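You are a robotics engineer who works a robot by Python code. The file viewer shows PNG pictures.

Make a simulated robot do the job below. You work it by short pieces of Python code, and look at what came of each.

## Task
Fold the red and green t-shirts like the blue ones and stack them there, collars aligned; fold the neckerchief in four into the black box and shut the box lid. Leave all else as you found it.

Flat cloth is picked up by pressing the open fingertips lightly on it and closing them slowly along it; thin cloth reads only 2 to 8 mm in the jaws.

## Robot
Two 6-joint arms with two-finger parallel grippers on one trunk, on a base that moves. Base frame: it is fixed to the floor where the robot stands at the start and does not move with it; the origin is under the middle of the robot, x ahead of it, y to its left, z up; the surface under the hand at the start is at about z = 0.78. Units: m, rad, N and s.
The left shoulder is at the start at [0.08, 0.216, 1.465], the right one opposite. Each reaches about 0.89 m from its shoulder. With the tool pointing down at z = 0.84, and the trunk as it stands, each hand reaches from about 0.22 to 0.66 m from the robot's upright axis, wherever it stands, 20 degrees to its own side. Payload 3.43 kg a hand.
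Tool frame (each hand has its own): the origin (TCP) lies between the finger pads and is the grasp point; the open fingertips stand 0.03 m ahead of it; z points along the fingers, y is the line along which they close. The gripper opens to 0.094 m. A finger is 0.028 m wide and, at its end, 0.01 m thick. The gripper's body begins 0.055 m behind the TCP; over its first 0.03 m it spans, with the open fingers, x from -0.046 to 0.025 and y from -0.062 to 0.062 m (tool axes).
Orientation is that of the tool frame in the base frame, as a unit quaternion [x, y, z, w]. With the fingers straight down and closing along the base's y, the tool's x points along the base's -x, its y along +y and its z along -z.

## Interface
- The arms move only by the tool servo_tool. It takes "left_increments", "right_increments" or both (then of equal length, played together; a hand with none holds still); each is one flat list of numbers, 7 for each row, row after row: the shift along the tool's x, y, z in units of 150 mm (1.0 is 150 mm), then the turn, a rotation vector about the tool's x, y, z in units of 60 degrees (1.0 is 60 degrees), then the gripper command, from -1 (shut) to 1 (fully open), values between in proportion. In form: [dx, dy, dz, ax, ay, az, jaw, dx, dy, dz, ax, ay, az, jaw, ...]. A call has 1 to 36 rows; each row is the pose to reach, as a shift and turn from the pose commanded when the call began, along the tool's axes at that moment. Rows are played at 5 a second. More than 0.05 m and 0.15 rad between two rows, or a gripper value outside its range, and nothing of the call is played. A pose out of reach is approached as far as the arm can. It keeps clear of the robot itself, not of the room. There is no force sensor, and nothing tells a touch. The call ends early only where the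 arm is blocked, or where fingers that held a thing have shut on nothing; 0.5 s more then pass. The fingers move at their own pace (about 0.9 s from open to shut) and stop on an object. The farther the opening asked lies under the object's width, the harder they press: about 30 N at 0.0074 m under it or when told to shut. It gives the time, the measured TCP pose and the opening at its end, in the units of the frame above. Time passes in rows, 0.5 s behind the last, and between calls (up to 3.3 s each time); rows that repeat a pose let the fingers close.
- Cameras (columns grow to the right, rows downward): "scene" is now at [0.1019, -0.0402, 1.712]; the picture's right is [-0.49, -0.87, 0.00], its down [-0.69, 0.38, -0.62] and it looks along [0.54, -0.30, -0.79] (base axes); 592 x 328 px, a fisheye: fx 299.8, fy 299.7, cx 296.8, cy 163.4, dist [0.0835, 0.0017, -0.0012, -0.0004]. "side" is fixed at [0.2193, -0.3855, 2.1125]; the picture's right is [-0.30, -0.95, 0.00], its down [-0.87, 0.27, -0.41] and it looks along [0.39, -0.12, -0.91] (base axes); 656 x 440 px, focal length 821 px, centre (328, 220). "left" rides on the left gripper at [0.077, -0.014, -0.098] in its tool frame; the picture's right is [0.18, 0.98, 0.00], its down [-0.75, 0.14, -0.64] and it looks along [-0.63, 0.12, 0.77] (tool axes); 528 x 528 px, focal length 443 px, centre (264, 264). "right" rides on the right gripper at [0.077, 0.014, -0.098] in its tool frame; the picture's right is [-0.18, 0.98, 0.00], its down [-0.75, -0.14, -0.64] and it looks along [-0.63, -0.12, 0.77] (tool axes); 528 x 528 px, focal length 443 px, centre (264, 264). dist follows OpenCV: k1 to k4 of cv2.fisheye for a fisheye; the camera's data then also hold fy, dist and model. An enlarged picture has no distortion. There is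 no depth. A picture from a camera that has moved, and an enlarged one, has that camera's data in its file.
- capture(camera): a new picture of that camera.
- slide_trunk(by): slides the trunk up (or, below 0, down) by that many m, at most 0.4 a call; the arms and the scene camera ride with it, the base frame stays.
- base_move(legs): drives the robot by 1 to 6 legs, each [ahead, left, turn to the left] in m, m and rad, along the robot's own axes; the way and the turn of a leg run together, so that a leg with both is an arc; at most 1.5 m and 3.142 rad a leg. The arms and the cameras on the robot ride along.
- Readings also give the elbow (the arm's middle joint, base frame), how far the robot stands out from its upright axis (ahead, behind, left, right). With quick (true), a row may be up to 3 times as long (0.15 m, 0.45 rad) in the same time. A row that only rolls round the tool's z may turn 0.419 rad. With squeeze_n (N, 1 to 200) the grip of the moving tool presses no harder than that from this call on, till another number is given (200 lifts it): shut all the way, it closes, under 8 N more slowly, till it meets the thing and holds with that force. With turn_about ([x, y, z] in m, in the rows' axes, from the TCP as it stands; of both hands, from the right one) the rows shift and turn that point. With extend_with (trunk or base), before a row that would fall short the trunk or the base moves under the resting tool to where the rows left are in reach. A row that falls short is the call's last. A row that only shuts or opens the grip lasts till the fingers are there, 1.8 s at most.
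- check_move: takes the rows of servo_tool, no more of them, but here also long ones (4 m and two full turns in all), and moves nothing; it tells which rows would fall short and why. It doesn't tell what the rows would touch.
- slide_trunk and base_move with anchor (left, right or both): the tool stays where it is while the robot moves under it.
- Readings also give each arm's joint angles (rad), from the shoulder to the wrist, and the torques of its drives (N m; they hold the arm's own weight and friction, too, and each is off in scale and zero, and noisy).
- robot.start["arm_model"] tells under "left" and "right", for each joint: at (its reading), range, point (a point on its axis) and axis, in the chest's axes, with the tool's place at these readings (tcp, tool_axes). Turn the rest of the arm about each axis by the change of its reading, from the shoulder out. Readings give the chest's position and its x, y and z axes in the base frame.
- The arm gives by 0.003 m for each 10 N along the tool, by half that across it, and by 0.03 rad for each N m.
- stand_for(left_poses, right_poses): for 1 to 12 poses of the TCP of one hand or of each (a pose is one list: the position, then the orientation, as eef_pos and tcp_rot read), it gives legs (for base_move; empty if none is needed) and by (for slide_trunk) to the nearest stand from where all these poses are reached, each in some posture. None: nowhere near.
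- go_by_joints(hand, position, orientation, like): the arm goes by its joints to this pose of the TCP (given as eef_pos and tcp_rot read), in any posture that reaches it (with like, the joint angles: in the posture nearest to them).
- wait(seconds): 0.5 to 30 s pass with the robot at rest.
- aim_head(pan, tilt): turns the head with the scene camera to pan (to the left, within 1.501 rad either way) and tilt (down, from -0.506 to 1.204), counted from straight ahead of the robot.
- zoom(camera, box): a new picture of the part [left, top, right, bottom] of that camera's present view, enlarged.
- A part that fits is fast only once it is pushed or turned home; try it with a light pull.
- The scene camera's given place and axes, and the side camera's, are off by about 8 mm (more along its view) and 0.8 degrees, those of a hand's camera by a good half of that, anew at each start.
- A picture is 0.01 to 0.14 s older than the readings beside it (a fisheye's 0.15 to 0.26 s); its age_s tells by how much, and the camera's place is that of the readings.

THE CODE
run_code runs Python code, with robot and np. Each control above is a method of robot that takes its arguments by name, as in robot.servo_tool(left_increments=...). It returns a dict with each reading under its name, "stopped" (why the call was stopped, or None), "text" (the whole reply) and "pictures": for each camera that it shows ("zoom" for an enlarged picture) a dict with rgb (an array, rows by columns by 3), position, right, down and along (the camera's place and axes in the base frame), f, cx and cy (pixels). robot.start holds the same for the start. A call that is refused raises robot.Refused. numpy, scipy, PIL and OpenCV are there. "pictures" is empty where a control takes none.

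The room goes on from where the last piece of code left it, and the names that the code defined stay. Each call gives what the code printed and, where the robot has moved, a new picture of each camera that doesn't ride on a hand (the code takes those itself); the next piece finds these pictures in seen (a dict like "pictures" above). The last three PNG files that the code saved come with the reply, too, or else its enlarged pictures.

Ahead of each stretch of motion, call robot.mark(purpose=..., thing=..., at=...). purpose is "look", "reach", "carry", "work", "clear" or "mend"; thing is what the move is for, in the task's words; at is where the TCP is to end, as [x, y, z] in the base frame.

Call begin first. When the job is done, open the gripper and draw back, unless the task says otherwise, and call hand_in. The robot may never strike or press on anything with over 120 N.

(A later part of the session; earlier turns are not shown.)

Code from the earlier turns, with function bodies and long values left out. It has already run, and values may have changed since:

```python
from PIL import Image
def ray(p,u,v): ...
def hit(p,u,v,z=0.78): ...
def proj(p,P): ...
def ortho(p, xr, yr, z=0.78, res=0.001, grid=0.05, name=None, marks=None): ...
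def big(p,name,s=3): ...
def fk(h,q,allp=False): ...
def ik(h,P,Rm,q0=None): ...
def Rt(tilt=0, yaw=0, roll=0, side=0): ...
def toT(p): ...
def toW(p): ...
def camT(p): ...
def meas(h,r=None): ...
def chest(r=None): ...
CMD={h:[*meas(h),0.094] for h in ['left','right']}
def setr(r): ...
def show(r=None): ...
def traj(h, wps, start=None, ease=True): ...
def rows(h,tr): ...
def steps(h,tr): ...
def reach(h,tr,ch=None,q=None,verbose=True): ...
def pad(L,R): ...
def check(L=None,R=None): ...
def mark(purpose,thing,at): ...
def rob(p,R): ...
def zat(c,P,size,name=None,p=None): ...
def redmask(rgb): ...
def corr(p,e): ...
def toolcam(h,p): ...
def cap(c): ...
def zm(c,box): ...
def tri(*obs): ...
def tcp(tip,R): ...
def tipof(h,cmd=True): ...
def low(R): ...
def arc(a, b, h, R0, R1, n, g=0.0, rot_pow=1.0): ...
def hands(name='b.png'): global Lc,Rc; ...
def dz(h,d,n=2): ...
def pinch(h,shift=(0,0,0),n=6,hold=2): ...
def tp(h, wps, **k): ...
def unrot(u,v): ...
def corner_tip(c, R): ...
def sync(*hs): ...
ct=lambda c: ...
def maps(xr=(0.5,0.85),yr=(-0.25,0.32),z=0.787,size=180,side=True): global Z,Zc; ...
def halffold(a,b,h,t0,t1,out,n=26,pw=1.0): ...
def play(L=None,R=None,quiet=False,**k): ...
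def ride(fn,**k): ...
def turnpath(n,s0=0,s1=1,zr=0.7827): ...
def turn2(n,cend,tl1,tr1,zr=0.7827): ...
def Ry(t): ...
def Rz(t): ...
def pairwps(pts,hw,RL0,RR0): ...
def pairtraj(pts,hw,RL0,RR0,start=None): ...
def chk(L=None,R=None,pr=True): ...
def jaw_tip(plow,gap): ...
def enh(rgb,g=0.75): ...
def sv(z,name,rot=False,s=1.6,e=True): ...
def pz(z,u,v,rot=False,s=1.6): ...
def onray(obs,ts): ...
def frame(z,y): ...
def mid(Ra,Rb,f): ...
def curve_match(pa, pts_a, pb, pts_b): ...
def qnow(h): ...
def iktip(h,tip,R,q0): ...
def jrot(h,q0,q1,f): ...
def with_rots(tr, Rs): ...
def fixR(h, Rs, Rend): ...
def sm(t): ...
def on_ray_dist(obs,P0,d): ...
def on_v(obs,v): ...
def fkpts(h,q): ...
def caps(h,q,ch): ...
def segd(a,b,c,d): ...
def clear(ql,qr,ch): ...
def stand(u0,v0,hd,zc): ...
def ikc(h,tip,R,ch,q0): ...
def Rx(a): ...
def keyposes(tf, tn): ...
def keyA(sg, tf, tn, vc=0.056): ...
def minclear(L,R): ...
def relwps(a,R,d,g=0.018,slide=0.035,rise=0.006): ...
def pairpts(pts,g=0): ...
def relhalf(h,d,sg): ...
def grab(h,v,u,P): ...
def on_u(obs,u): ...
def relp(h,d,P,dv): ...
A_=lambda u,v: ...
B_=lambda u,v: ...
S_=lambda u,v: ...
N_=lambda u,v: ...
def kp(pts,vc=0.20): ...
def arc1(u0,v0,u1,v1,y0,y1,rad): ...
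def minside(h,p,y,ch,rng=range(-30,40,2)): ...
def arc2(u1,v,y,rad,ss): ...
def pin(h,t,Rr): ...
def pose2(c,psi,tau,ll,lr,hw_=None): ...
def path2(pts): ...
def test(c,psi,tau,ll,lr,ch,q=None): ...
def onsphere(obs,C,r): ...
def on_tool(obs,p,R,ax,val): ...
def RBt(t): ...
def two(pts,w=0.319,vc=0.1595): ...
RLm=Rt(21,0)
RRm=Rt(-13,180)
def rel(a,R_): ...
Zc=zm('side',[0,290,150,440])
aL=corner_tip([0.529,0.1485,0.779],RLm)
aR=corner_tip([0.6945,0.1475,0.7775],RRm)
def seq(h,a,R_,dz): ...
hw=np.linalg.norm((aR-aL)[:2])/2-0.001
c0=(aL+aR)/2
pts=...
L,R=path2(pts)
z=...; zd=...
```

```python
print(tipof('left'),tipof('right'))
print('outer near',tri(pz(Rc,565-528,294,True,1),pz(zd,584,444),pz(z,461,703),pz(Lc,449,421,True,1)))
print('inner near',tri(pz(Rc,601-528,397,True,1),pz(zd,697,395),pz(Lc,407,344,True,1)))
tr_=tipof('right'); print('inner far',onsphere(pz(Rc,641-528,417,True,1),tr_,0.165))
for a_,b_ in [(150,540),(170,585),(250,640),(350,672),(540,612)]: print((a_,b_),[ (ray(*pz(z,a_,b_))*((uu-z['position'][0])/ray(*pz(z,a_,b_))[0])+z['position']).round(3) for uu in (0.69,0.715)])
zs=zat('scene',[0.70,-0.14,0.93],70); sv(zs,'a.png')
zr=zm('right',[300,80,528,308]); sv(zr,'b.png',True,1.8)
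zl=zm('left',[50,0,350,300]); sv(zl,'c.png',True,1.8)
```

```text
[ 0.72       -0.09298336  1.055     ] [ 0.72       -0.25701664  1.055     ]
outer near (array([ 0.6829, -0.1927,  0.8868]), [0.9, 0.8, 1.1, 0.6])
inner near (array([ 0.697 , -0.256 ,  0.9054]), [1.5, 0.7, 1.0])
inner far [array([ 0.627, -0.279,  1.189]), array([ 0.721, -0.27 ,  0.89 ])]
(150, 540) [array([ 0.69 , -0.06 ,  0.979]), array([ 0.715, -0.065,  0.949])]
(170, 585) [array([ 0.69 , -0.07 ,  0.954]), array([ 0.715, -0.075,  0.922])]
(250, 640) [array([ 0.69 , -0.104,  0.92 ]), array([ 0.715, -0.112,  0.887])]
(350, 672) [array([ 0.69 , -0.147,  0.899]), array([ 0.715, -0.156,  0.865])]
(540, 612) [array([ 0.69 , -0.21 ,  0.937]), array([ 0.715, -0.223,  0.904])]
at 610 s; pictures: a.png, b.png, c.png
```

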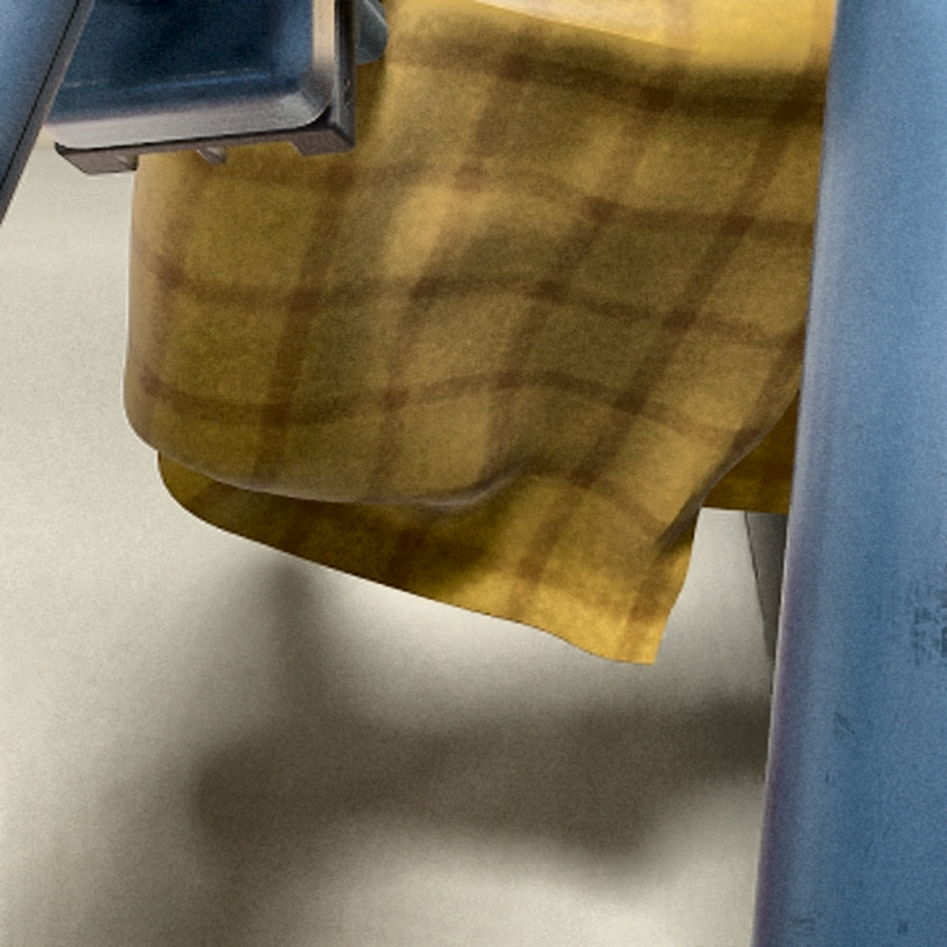

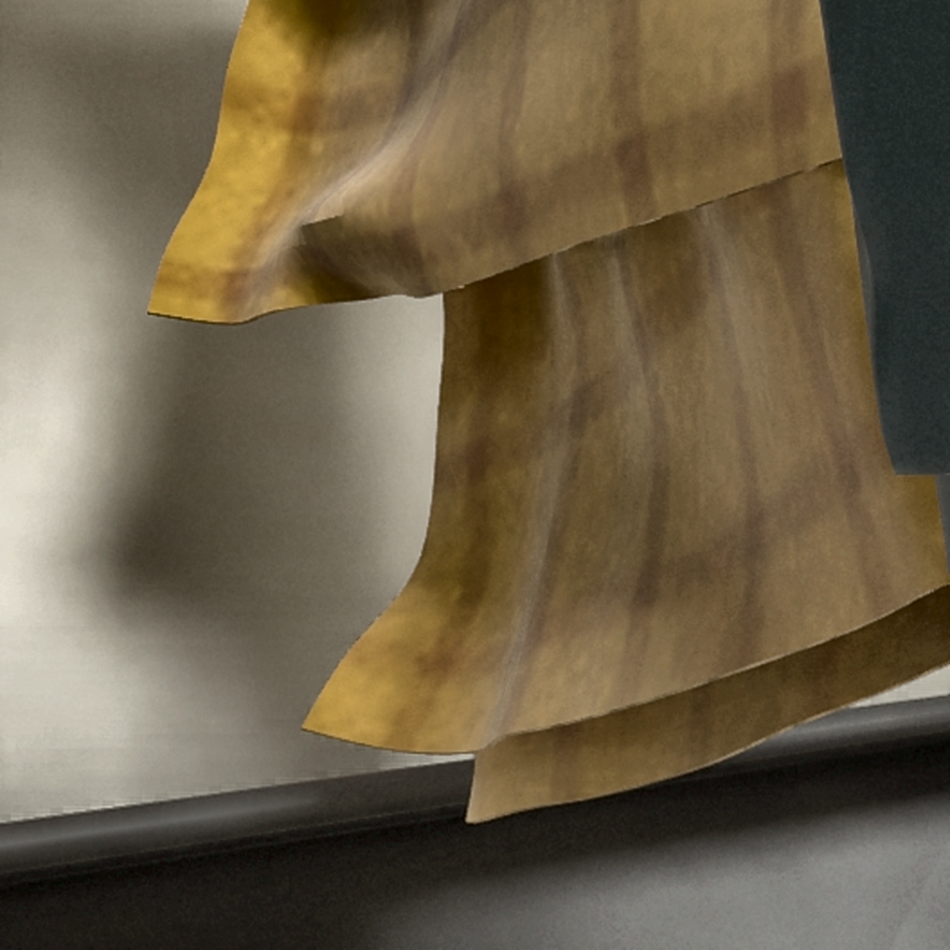

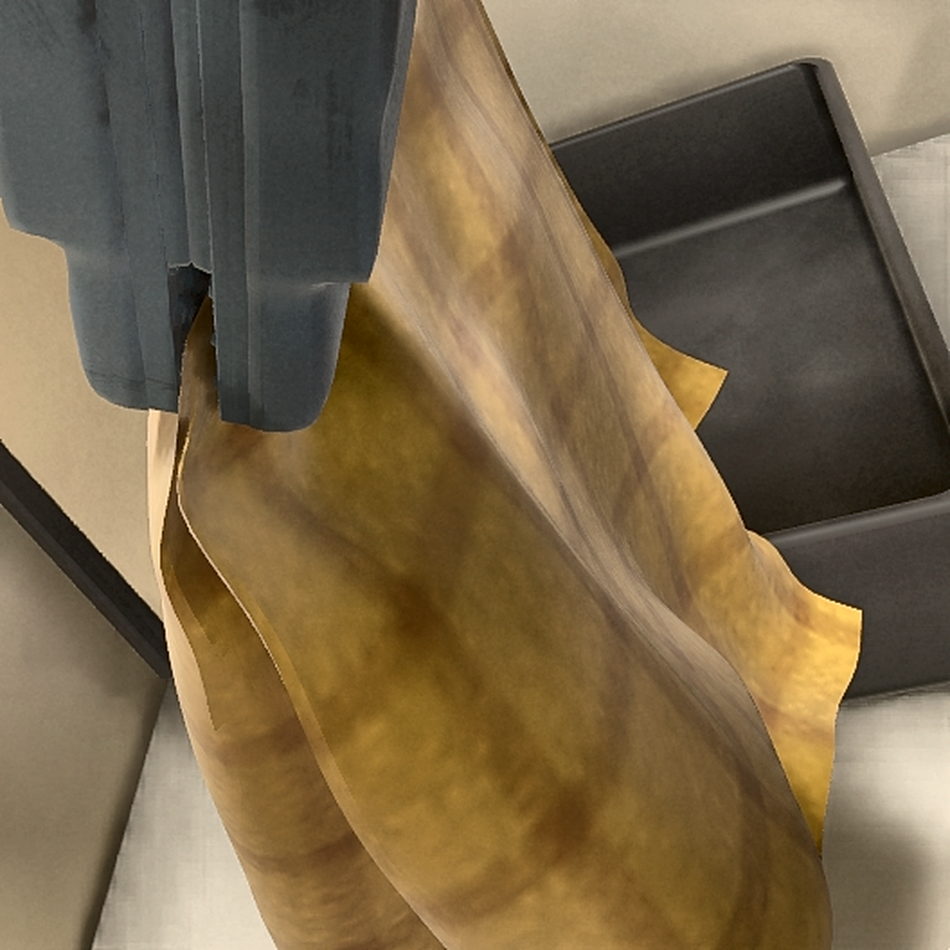

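```python
mark('carry','neckerchief',tcp([0.832,-0.472,0.82],CMD['right'][1]))
ride(robot.base_move,legs=[[0.04,-0.198,0.0]]); show(); print(tipof('left'),tipof('right'))
pts=[([0.72,-0.388,1.025],0,29,20,24,4),([0.685,-0.39,0.98],0,26,20,24,4),([0.677,-0.39,0.96],0,25,20,24,2)]
L,R=path2(pts); minclear(L,R)
if chk(L,R):
    play(L,R); hands()
    z=zat('scene',[0.72,-0.38,0.86],110); sv(z,'a.png'); zd=zat('side',[0.74,-0.38,0.85],230); sv(zd,'c.png')
```

```text
left at [ 0.7448 -0.2831  1.0804] off cmd [0. 0. 0.] rot err [-0.7  0.1 -0.3] gap 0.0025 tq [3.29, 19.5, 0.04, 6.2, -0.16, 0.3, 0.16]
right at [ 0.7452 -0.4473  1.0773] off cmd [0. 0. 0.] rot err [ 0.1 -0.  -0. ] gap 0.0022 tq [-0.34, 14.52, -0.06, 6.47, -0.3, 0.69, 0.01]
stopped None | chest [ 0.145 -0.17   1.333] clock 611.6
[ 0.75926441 -0.29336375  1.05620525] [ 0.75946464 -0.45853334  1.05342158]
clear [0.04 0.04 0.04 0.03 0.03 0.03 0.03 0.03 0.03 0.03] ik 0.0
every row is in reach
left at [ 0.665  -0.2974  0.9871] off cmd [-0.1  0.4  1.6] rot err [-0.9  0.2 -0. ] gap 0.0025 tq [2.83, 15.98, -0.22, 7.14, 0.08, 0.38, 0.26]
right at [ 0.6652 -0.4584  0.9858] off cmd [-0.2  1.4  1. ] rot err [-0.1 -0.4  0.2] gap 0.0022 tq [-0.39, 10.94, -0.15, 7.21, -0.49, 0.56, 0.04]
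stopped None | chest [ 0.145 -0.167  1.333] clock 615.1
at 616 s; pictures: scene, side, b.png, a.png, c.png
```

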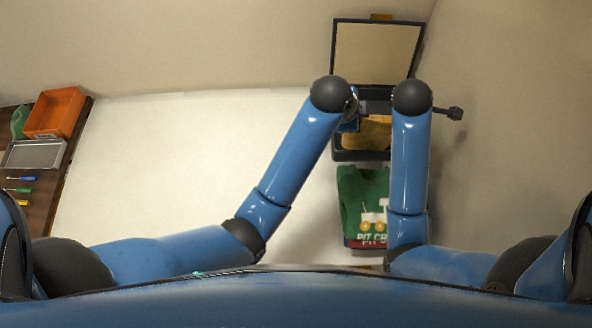

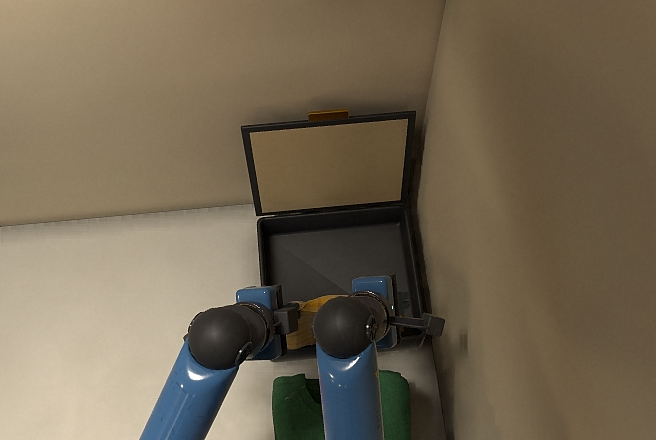

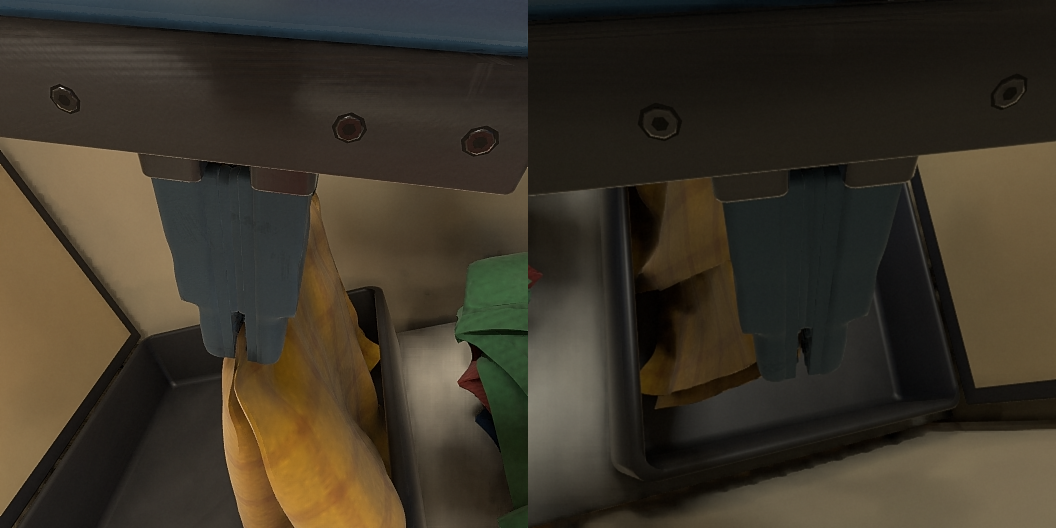

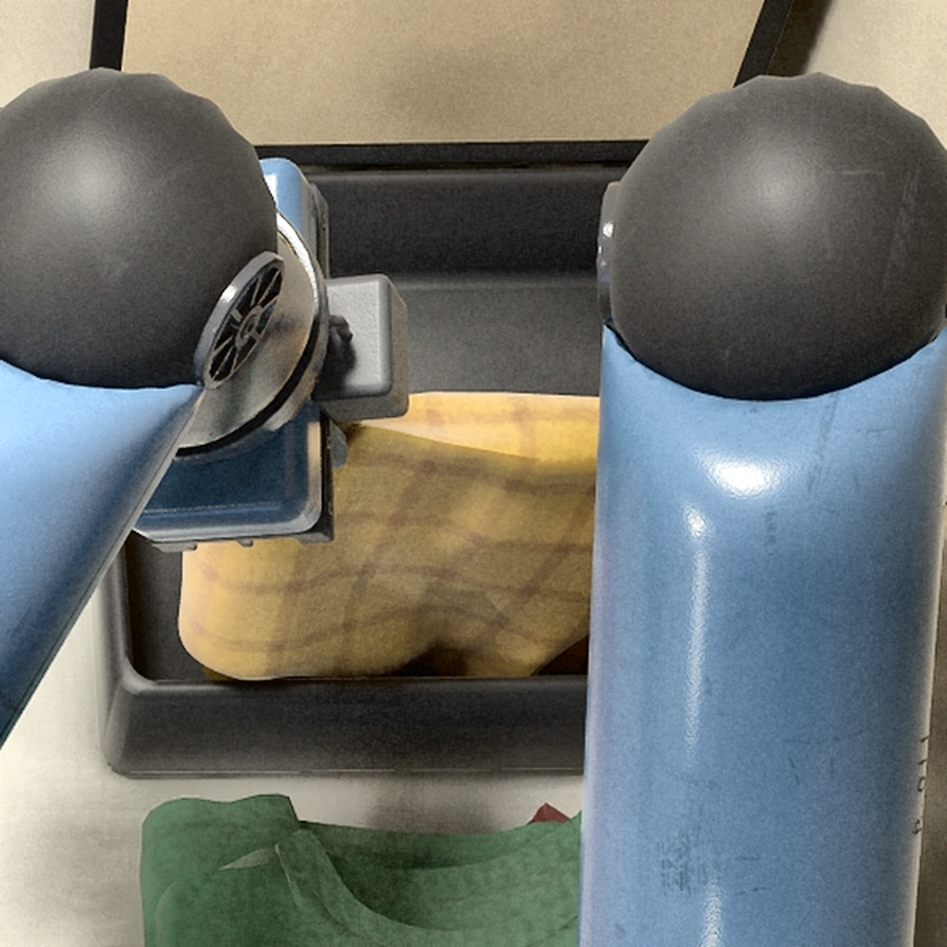

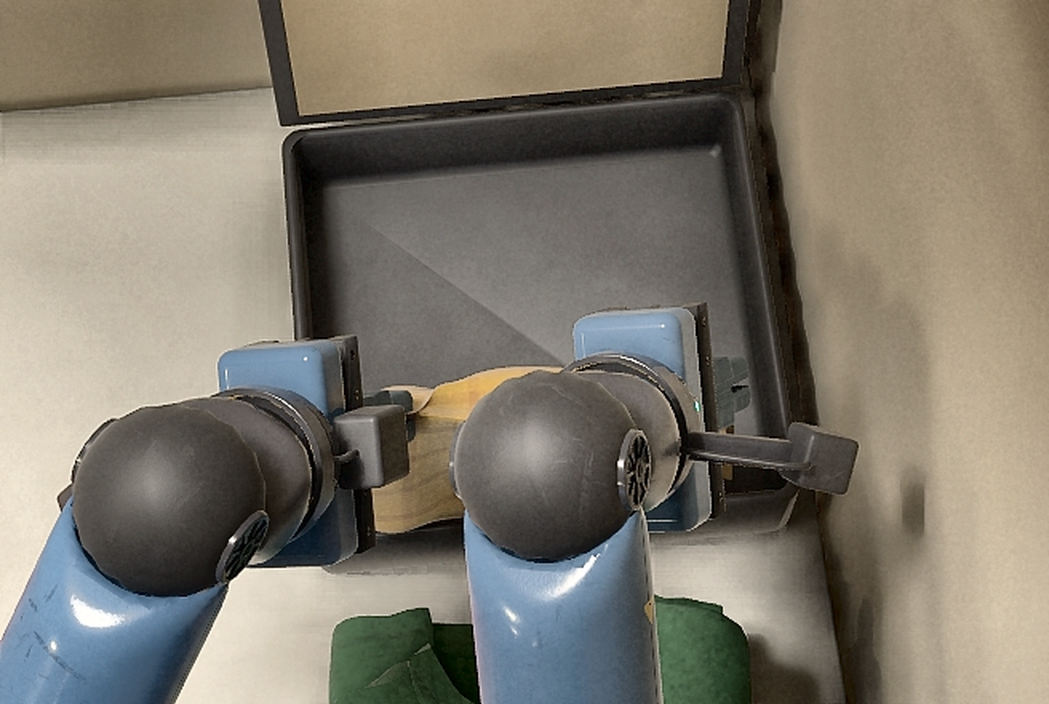

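```python
pts=[([0.70,-0.39,0.943],0,24,20,24,2),([0.735,-0.39,0.917],0,23,19,24,3),([0.787,-0.39,0.866],0,22,18,24,4),([0.828,-0.39,0.823],0,21,17,24,4),([0.835,-0.39,0.817],0,21,17,24,2)]
L,R=path2(pts); minclear(L,R)
def bodypts(p,R_): return np.array([p+R_@np.array([x,y,z]) for x in (-0.046,0.025) for y in (-0.062,0.062) for z in (-0.055,-0.085)])
for T_ in (L,R):
    b=bodypts(*T_[-1][:2]); print(b[np.argsort(b[:,2])[:3]].round(3),b[:,0].max().round(3),b[:,1].min().round(3), (T_[-1][0]+T_[-1][1]@np.array([0.101,0.014,-0.108])).round(3))
if chk(L,R):
    play(L,R); hands()
    z=zat('scene',[0.76,-0.38,0.82],100); sv(z,'a.png'); zd=zat('side',[0.76,-0.38,0.82],200); sv(zd,'c.png')
```

```text
clear [0.03 0.03 0.03 0.03 0.03 0.03 0.03 0.03 0.03 0.03 0.03 0.02 0.02 0.02
 0.02] ik 0.0
[[ 0.751 -0.259  0.864]
 [ 0.743 -0.327  0.883]
 [ 0.74  -0.25   0.891]] 0.866 -0.327 [ 0.811 -0.171  0.918]
[[ 0.756 -0.395  0.85 ]
 [ 0.746 -0.383  0.875]
 [ 0.746 -0.46   0.877]] 0.872 -0.46 [ 0.762 -0.508  0.968]
every row is in reach
left at [ 0.8241 -0.3011  0.8449] off cmd [-0.6 -1.9  1.1] rot err [-0.8  0.2 -0.3] gap 0.0025 tq [2.72, 22.72, -0.3, 7.58, 0.04, 0.19, 0.25]
right at [ 0.825  -0.4582  0.8436] off cmd [-0.2  1.6  1. ] rot err [-0.3 -0.  -0. ] gap 0.0022 tq [-0.25, 17.98, 0.0, 7.71, -0.47, 0.39, 0.07]
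stopped None | chest [ 0.145 -0.167  1.333] clock 619.2
at 619 s; pictures: scene, side, b.png, a.png, c.png
```

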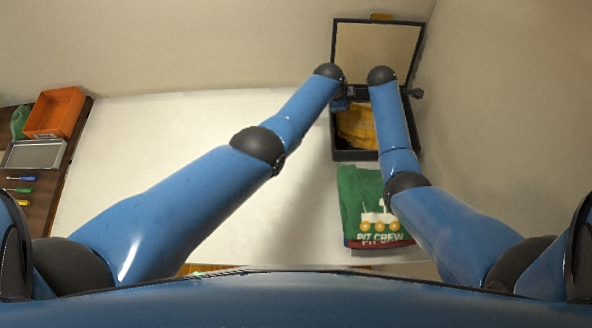

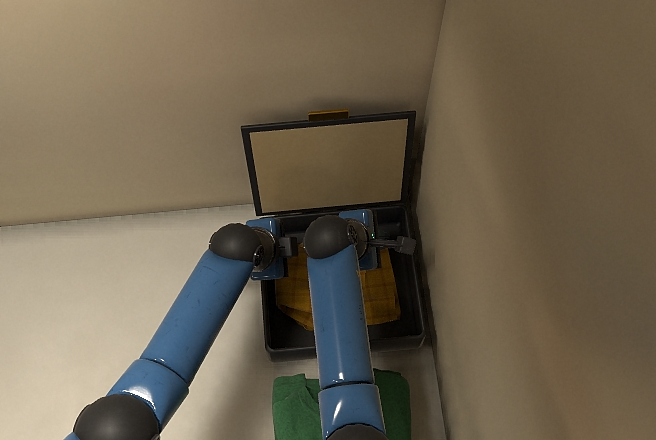

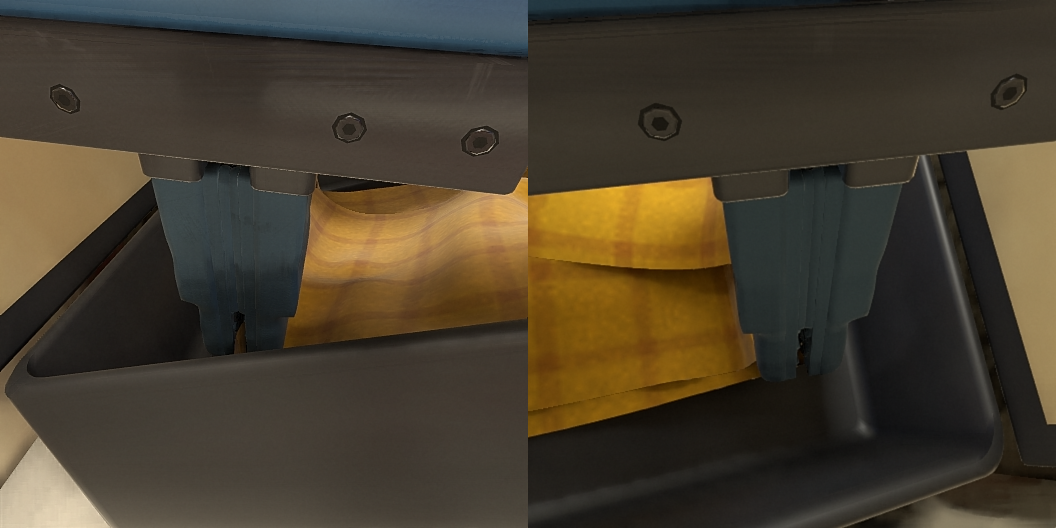

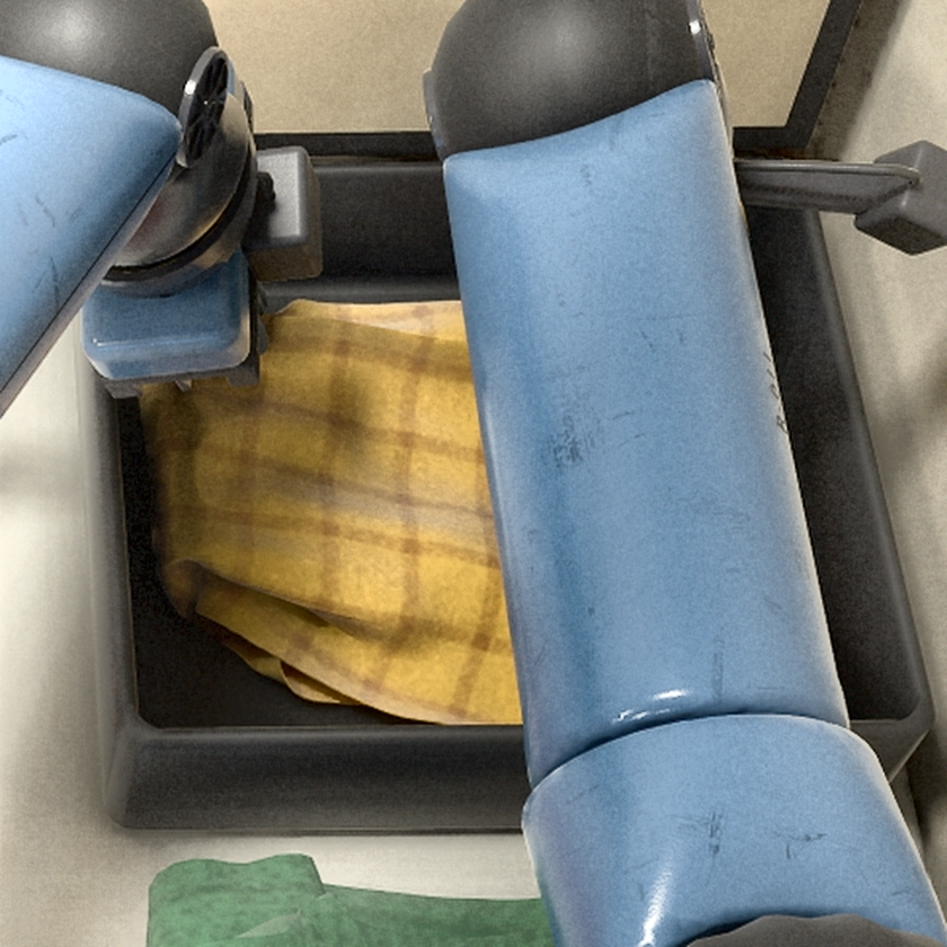

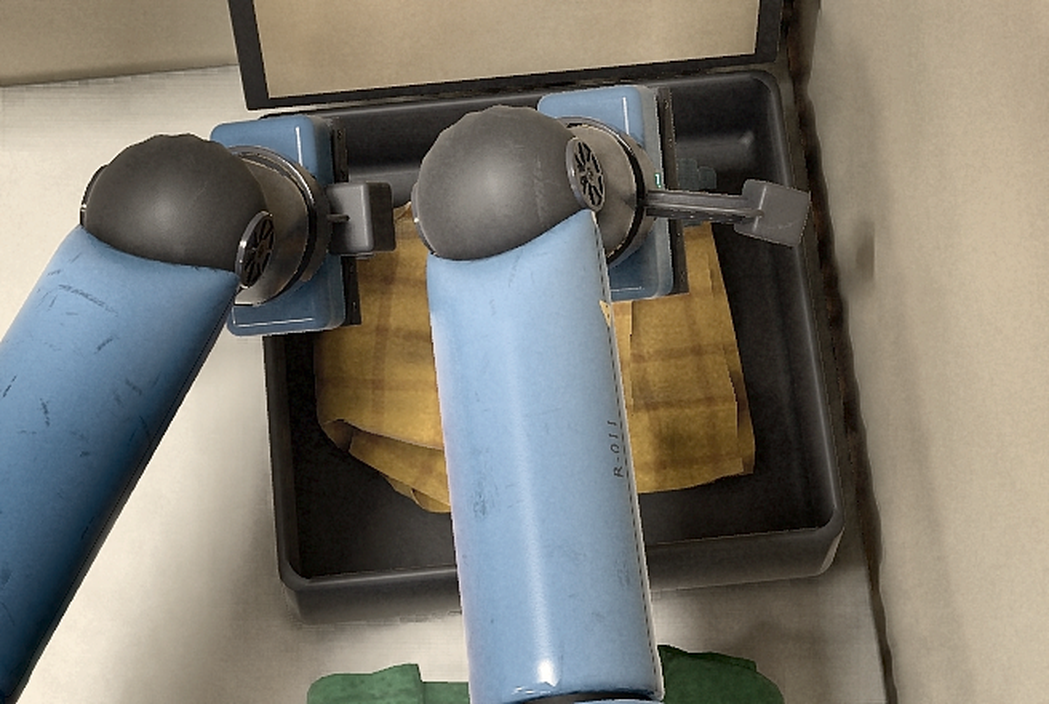

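```python
aL=tipof('left'); aR=tipof('right'); RL0=CMD['left'][1].copy(); RR0=CMD['right'][1].copy()
def rel2(a,R_): return [(a+[0.006,0,0.001],R_,0.018,3),(a+[0.008,0,0.004],R_,0.02,2),(a+[0.009,0,0.036],R_,0.02,3)]
L=tp('left',rel2(aL,RL0)+[(np.array([0.81,-0.27,0.91]),Ry(22)@Rt(15,-90),0.025,4),(np.array([0.73,-0.13,0.93]),Ry(20)@Rt(10,-90),0.03,5)])
R=tp('right',rel2(aR,RR0)+[(np.array([0.82,-0.465,0.90]),Ry(22)@Rt(-22,90),0.025,4),(np.array([0.76,-0.45,0.93]),Ry(20)@Rt(-18,90),0.03,5)])
minclear(L,R)
if chk(L,R):
    mark('clear','neckerchief',R[-1][0])
    play(L,R); hands()
    z=zat('scene',[0.76,-0.38,0.80],100); sv(z,'a.png'); zd=zat('side',[0.76,-0.38,0.80],180); sv(zd,'c.png')
```

```text
clear [0.02 0.02 0.02 0.02 0.02 0.02 0.02 0.02 0.03 0.03 0.04 0.05 0.07 0.11
 0.14 0.17 0.18] ik 0.0
every row is in reach
left at [ 0.7193 -0.1247  0.9568] off cmd [-0.6  0.1 -1. ] rot err [-0.8 -0.  -0.1] gap 0.029 tq [2.37, 16.03, -0.02, 6.78, 0.11, 0.33, 0.29]
right at [ 0.7503 -0.4393  0.9579] off cmd [0.1 1.4 1.1] rot err [ 0.1 -0.1  0.1] gap 0.0293 tq [-0.99, 14.39, -0.18, 7.65, -0.35, 0.35, 0.04]
stopped None | chest [ 0.145 -0.167  1.333] clock 623.1
at 623 s; pictures: scene, side, b.png, a.png, c.png
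```

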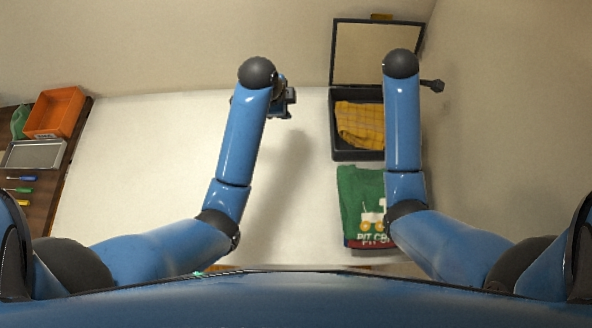

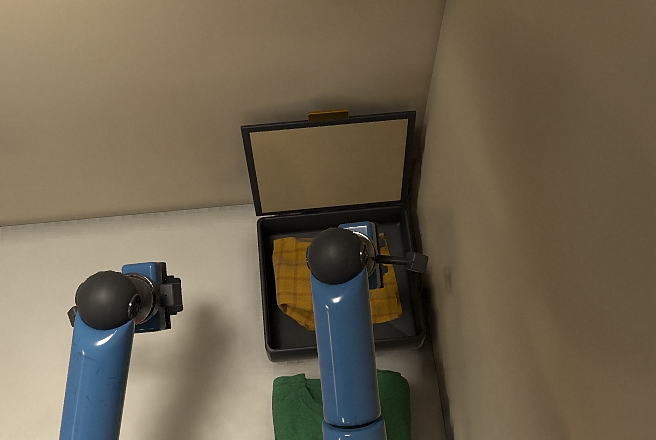

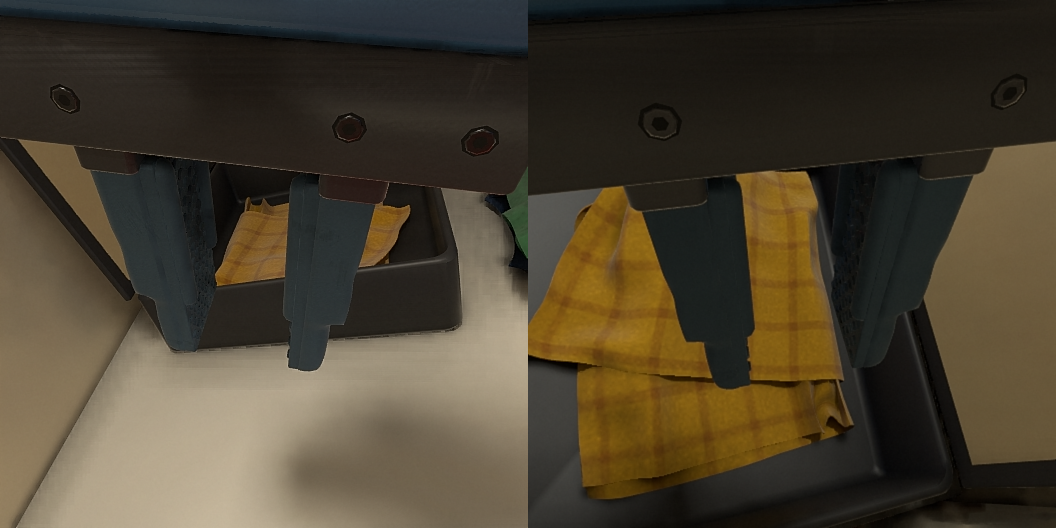

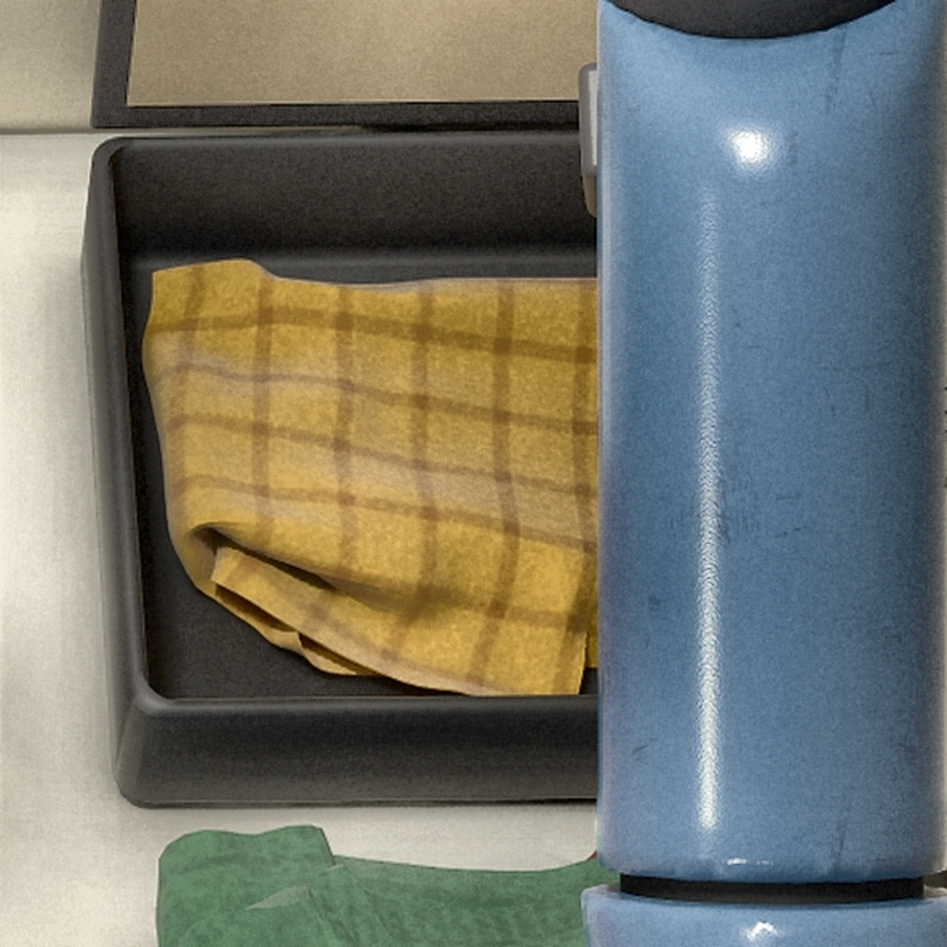

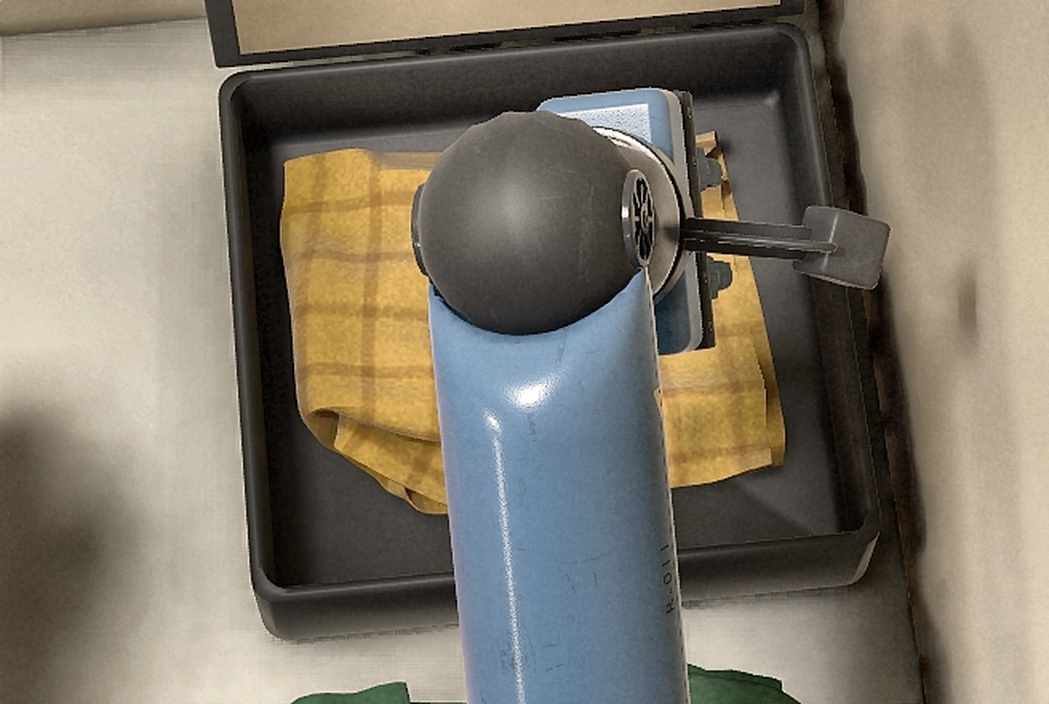

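```python
ortho(z,(0.63,0.90),(-0.53,-0.24),z=0.795,res=0.0004,name='o1.png'); ortho(zd,(0.63,0.90),(-0.53,-0.24),z=0.795,res=0.0004,name='o2.png'); ortho(Rc,(0.63,0.90),(-0.53,-0.24),z=0.795,res=0.0004,name='o3.png')
Image.fromarray(np.hstack([np.array(Image.open(f'o{i}.png').convert('RGB')) for i in (1,3)])).save('a.png')
z2=zat('scene',[0.71,-0.33,0.80],50); sv(z2,'b.png')
zl=zm('left',[90,230,210,350]); sv(zl,'c.png',True,1.8)
```

```text
at 623 s; pictures: a.png, b.png, c.png
```

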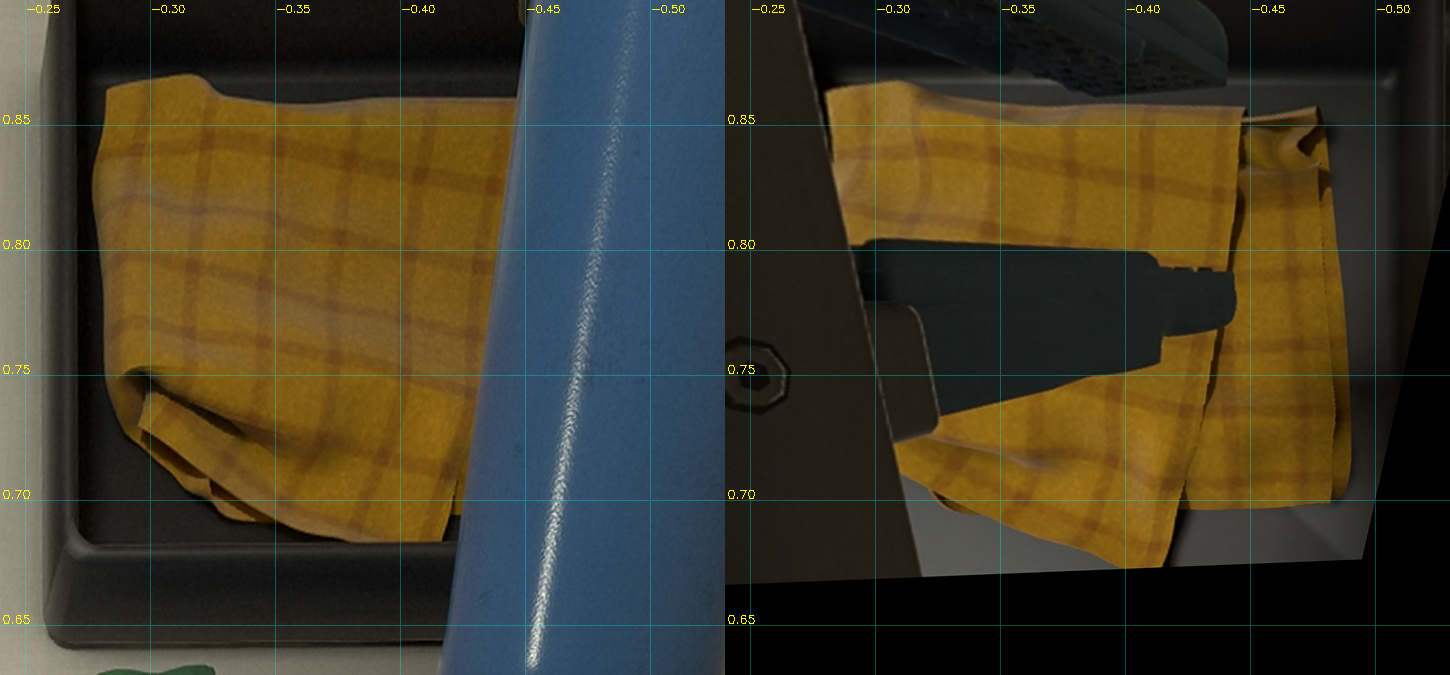

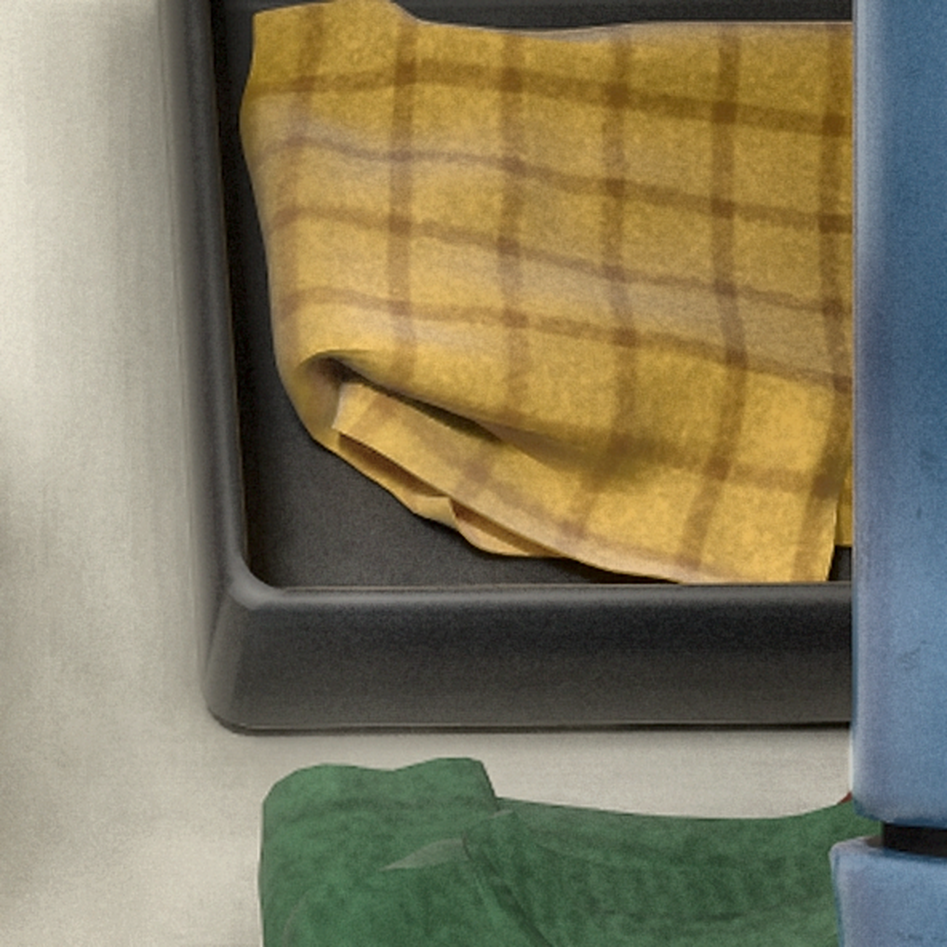

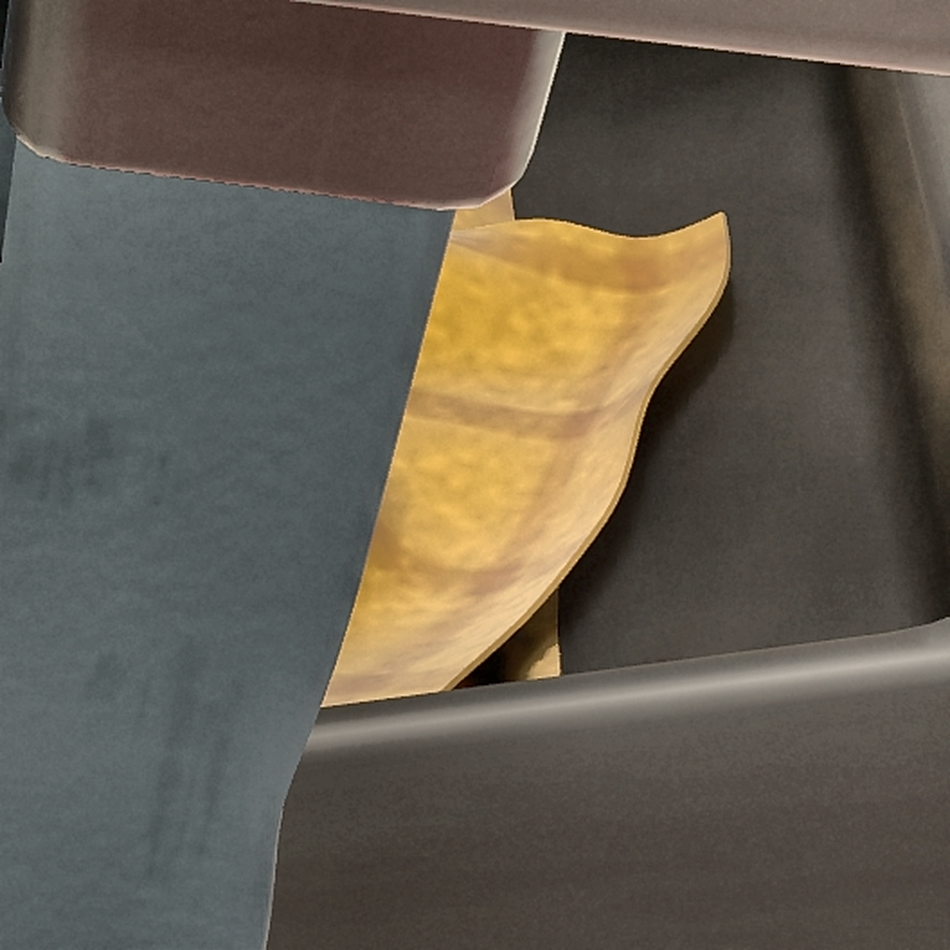

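```python
zr=zm('right',[380,10,528,158]); sv(zr,'a.png',True,1.8)
zr2=zm('right',[400,130,528,258]); sv(zr2,'b.png',True,1.8)
zd2=zat('side',[0.70,-0.47,0.80],110); sv(zd2,'c.png')
print('B',tri(pz(Rc,529-528,353,True,1),pz(zl,724,213,True,1.8)))
```

```text
B (array([ 0.6734, -0.4137,  0.7949]), [0.3, 0.3])
at 623 s; pictures: a.png, b.png, c.png
```

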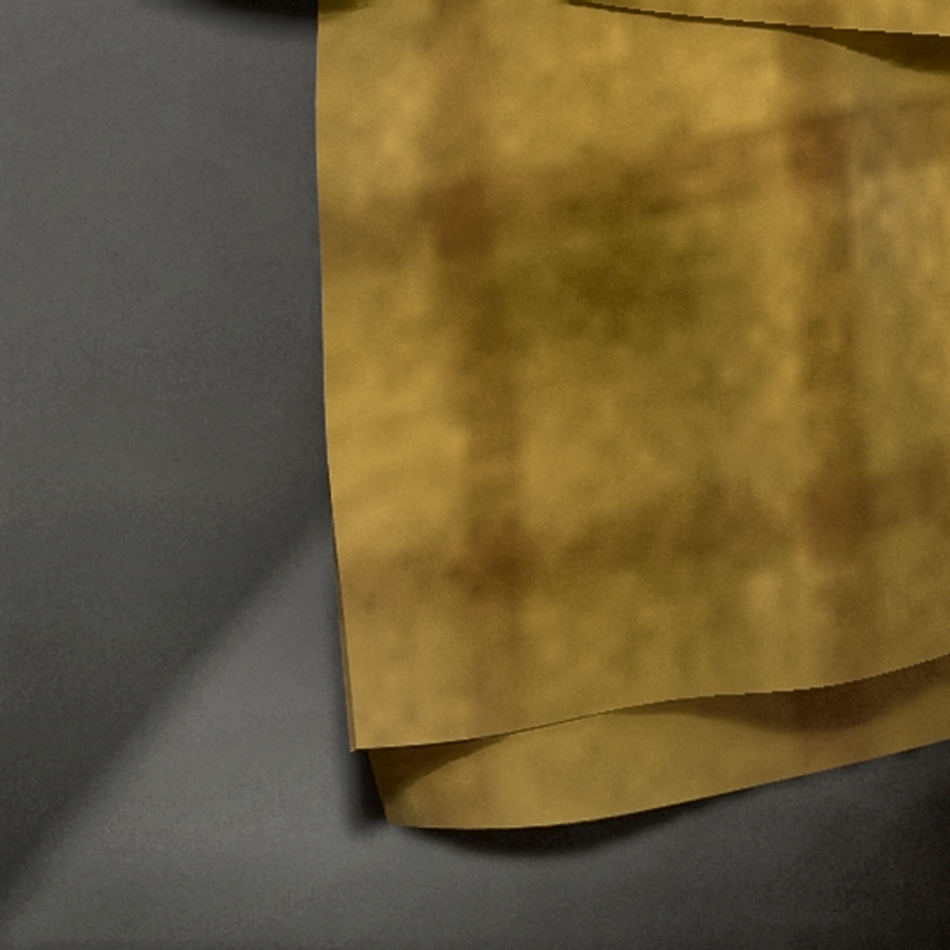

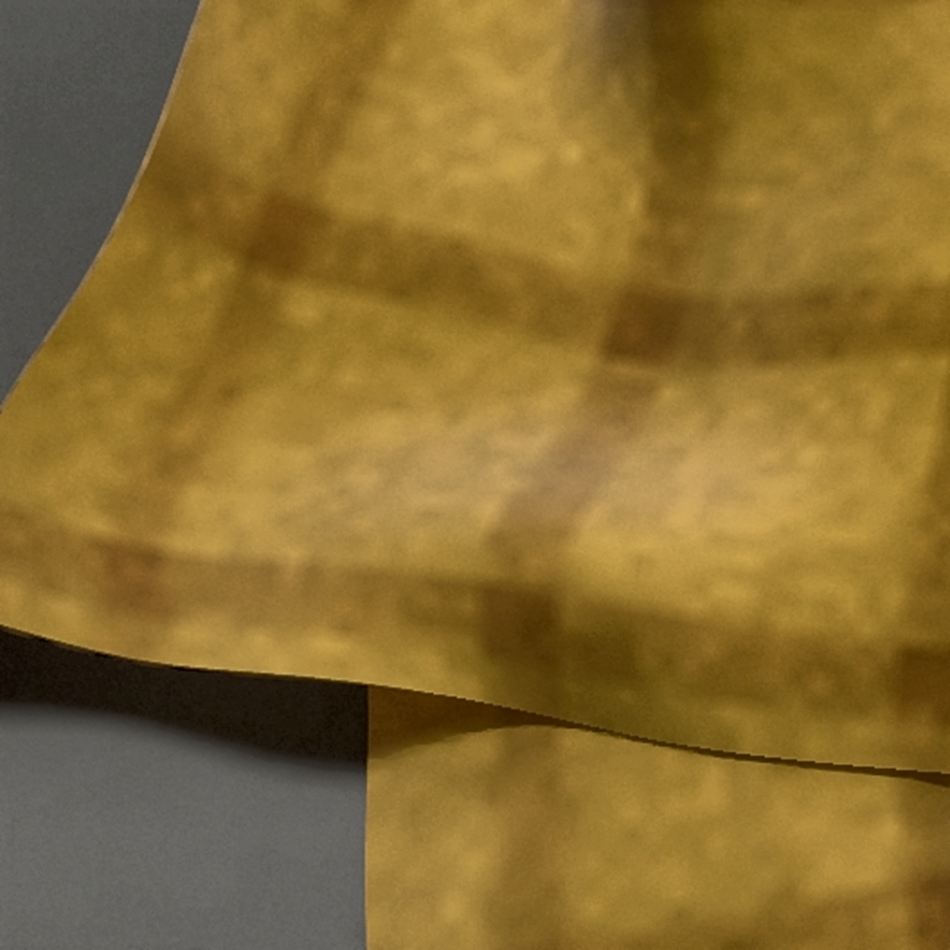

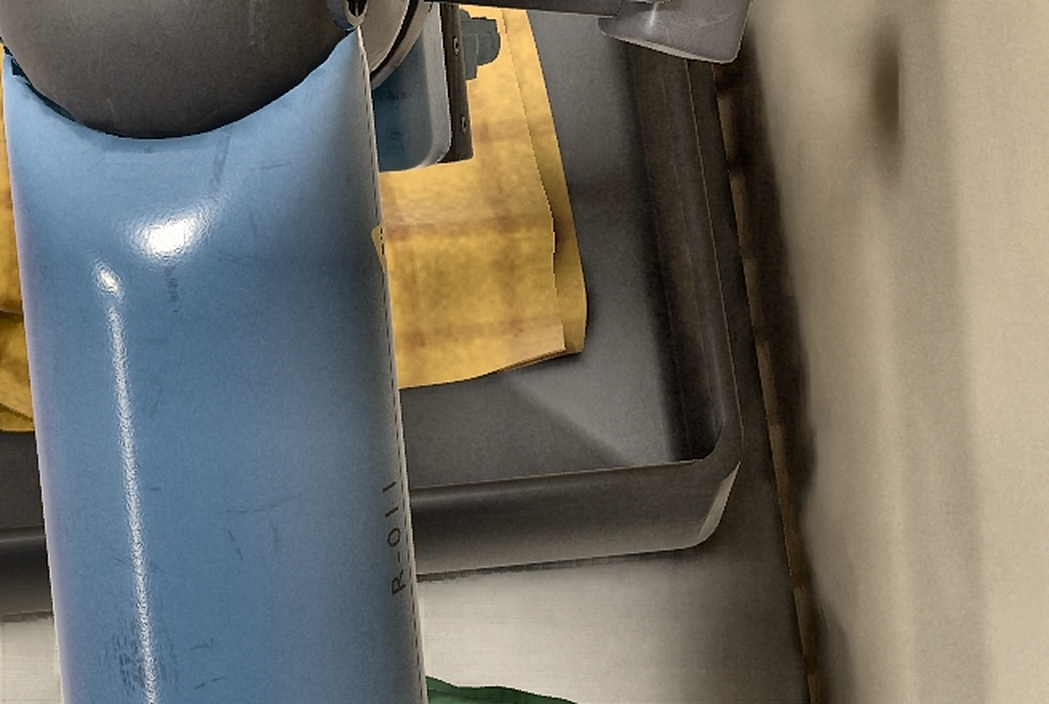

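```python
print('inner near',tri(pz(zr,353,750,True,1.8),pz(zd2,566,350)))
print('inner far',tri(pz(zr,388,822,True,1.8),pz(zd2,581,352)))
# near rim: inner top edge as seen by scene, side and left cameras
print(curve_match(z,[pz(z,200,697)[1:],pz(z,590,695)[1:]],zd,[pz(zd,290,587)[1:],pz(zd,850,530)[1:]]) if False else '')
for zz in (0.845,0.85,0.855):
    print(zz,'scene',hit(*pz(z,400,696),zz).round(4),'side',hit(*pz(zd,400,576),zz).round(4),hit(*pz(zd2,600,470),zz).round(4),'left',hit(*pz(Lc,445,235,True,1),zz).round(4))
print('rim corner nl',tri(pz(z,140,702),pz(zd,262,592),pz(Lc,455,258,True,1)))
```

```text
inner near (array([ 0.6994, -0.481 ,  0.8013]), [0.9, 0.9])
inner far (array([ 0.7019, -0.4864,  0.79  ]), [1.2, 1.2])

0.845 scene [ 0.6548 -0.3436  0.845 ] side [ 0.6535 -0.3184  0.845 ] [ 0.6544 -0.4796  0.845 ] left [ 0.6531 -0.2856  0.845 ]
0.85 scene [ 0.652  -0.3424  0.85  ] side [ 0.652  -0.3185  0.85  ] [ 0.653 -0.479  0.85 ] left [ 0.6536 -0.2786  0.85  ]
0.855 scene [ 0.6491 -0.3411  0.855 ] side [ 0.6506 -0.3185  0.855 ] [ 0.6516 -0.4784  0.855 ] left [ 0.6541 -0.2715  0.855 ]
rim corner nl (array([ 0.6518, -0.2614,  0.8448]), [1.1, 0.9, 1.6])
at 623 s; pictures: none, as the robot has not moved
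```

```python
sync()
Rd=Ry(1)@Rt(-12,90)
a=corner_tip([0.6845,-0.393,0.7865],Rd); print(a, bodypts(tcp(a,Rd),Rd)[:,2].min())
R=tp('right',[(np.array([0.70,-0.415,0.86]),Ry(6)@Rt(-14,90),0.0,5),(a+[0,0,0.02],Rd,0.0,3),(a,Rd,0.0,3)])
if chk(None,R):
    mark('mend','neckerchief',tcp(a+[0.003,-0.036,0],Rd))
    play(None,R); hands(); sv(Rc,'c.png',True,2.0); z=zat('scene',[0.76,-0.38,0.80],100); sv(z,'a.png')
```

```text
[ 0.68445283 -0.40571592  0.78920244] 0.8616877930303999
every row is in reach
left at [ 0.7196 -0.1251  0.9567] off cmd [ 0.3 -0.4 -0.1] rot err [-0.8  0.1 -0.1] gap 0.029 tq [2.9, 15.67, 0.12, 7.02, 0.16, 0.29, 0.18]
right at [ 0.6843 -0.3999  0.8182] off cmd [ 0.3 -0.4 -0.3] rot err [ 0.1 -0.2 -0.1] gap 0.0 tq [-0.52, 12.93, -0.05, 7.9, -0.17, 0.04, 0.03]
stopped None | chest [ 0.145 -0.167  1.333] clock 625.5
at 626 s; pictures: scene, side, b.png, c.png, a.png
```

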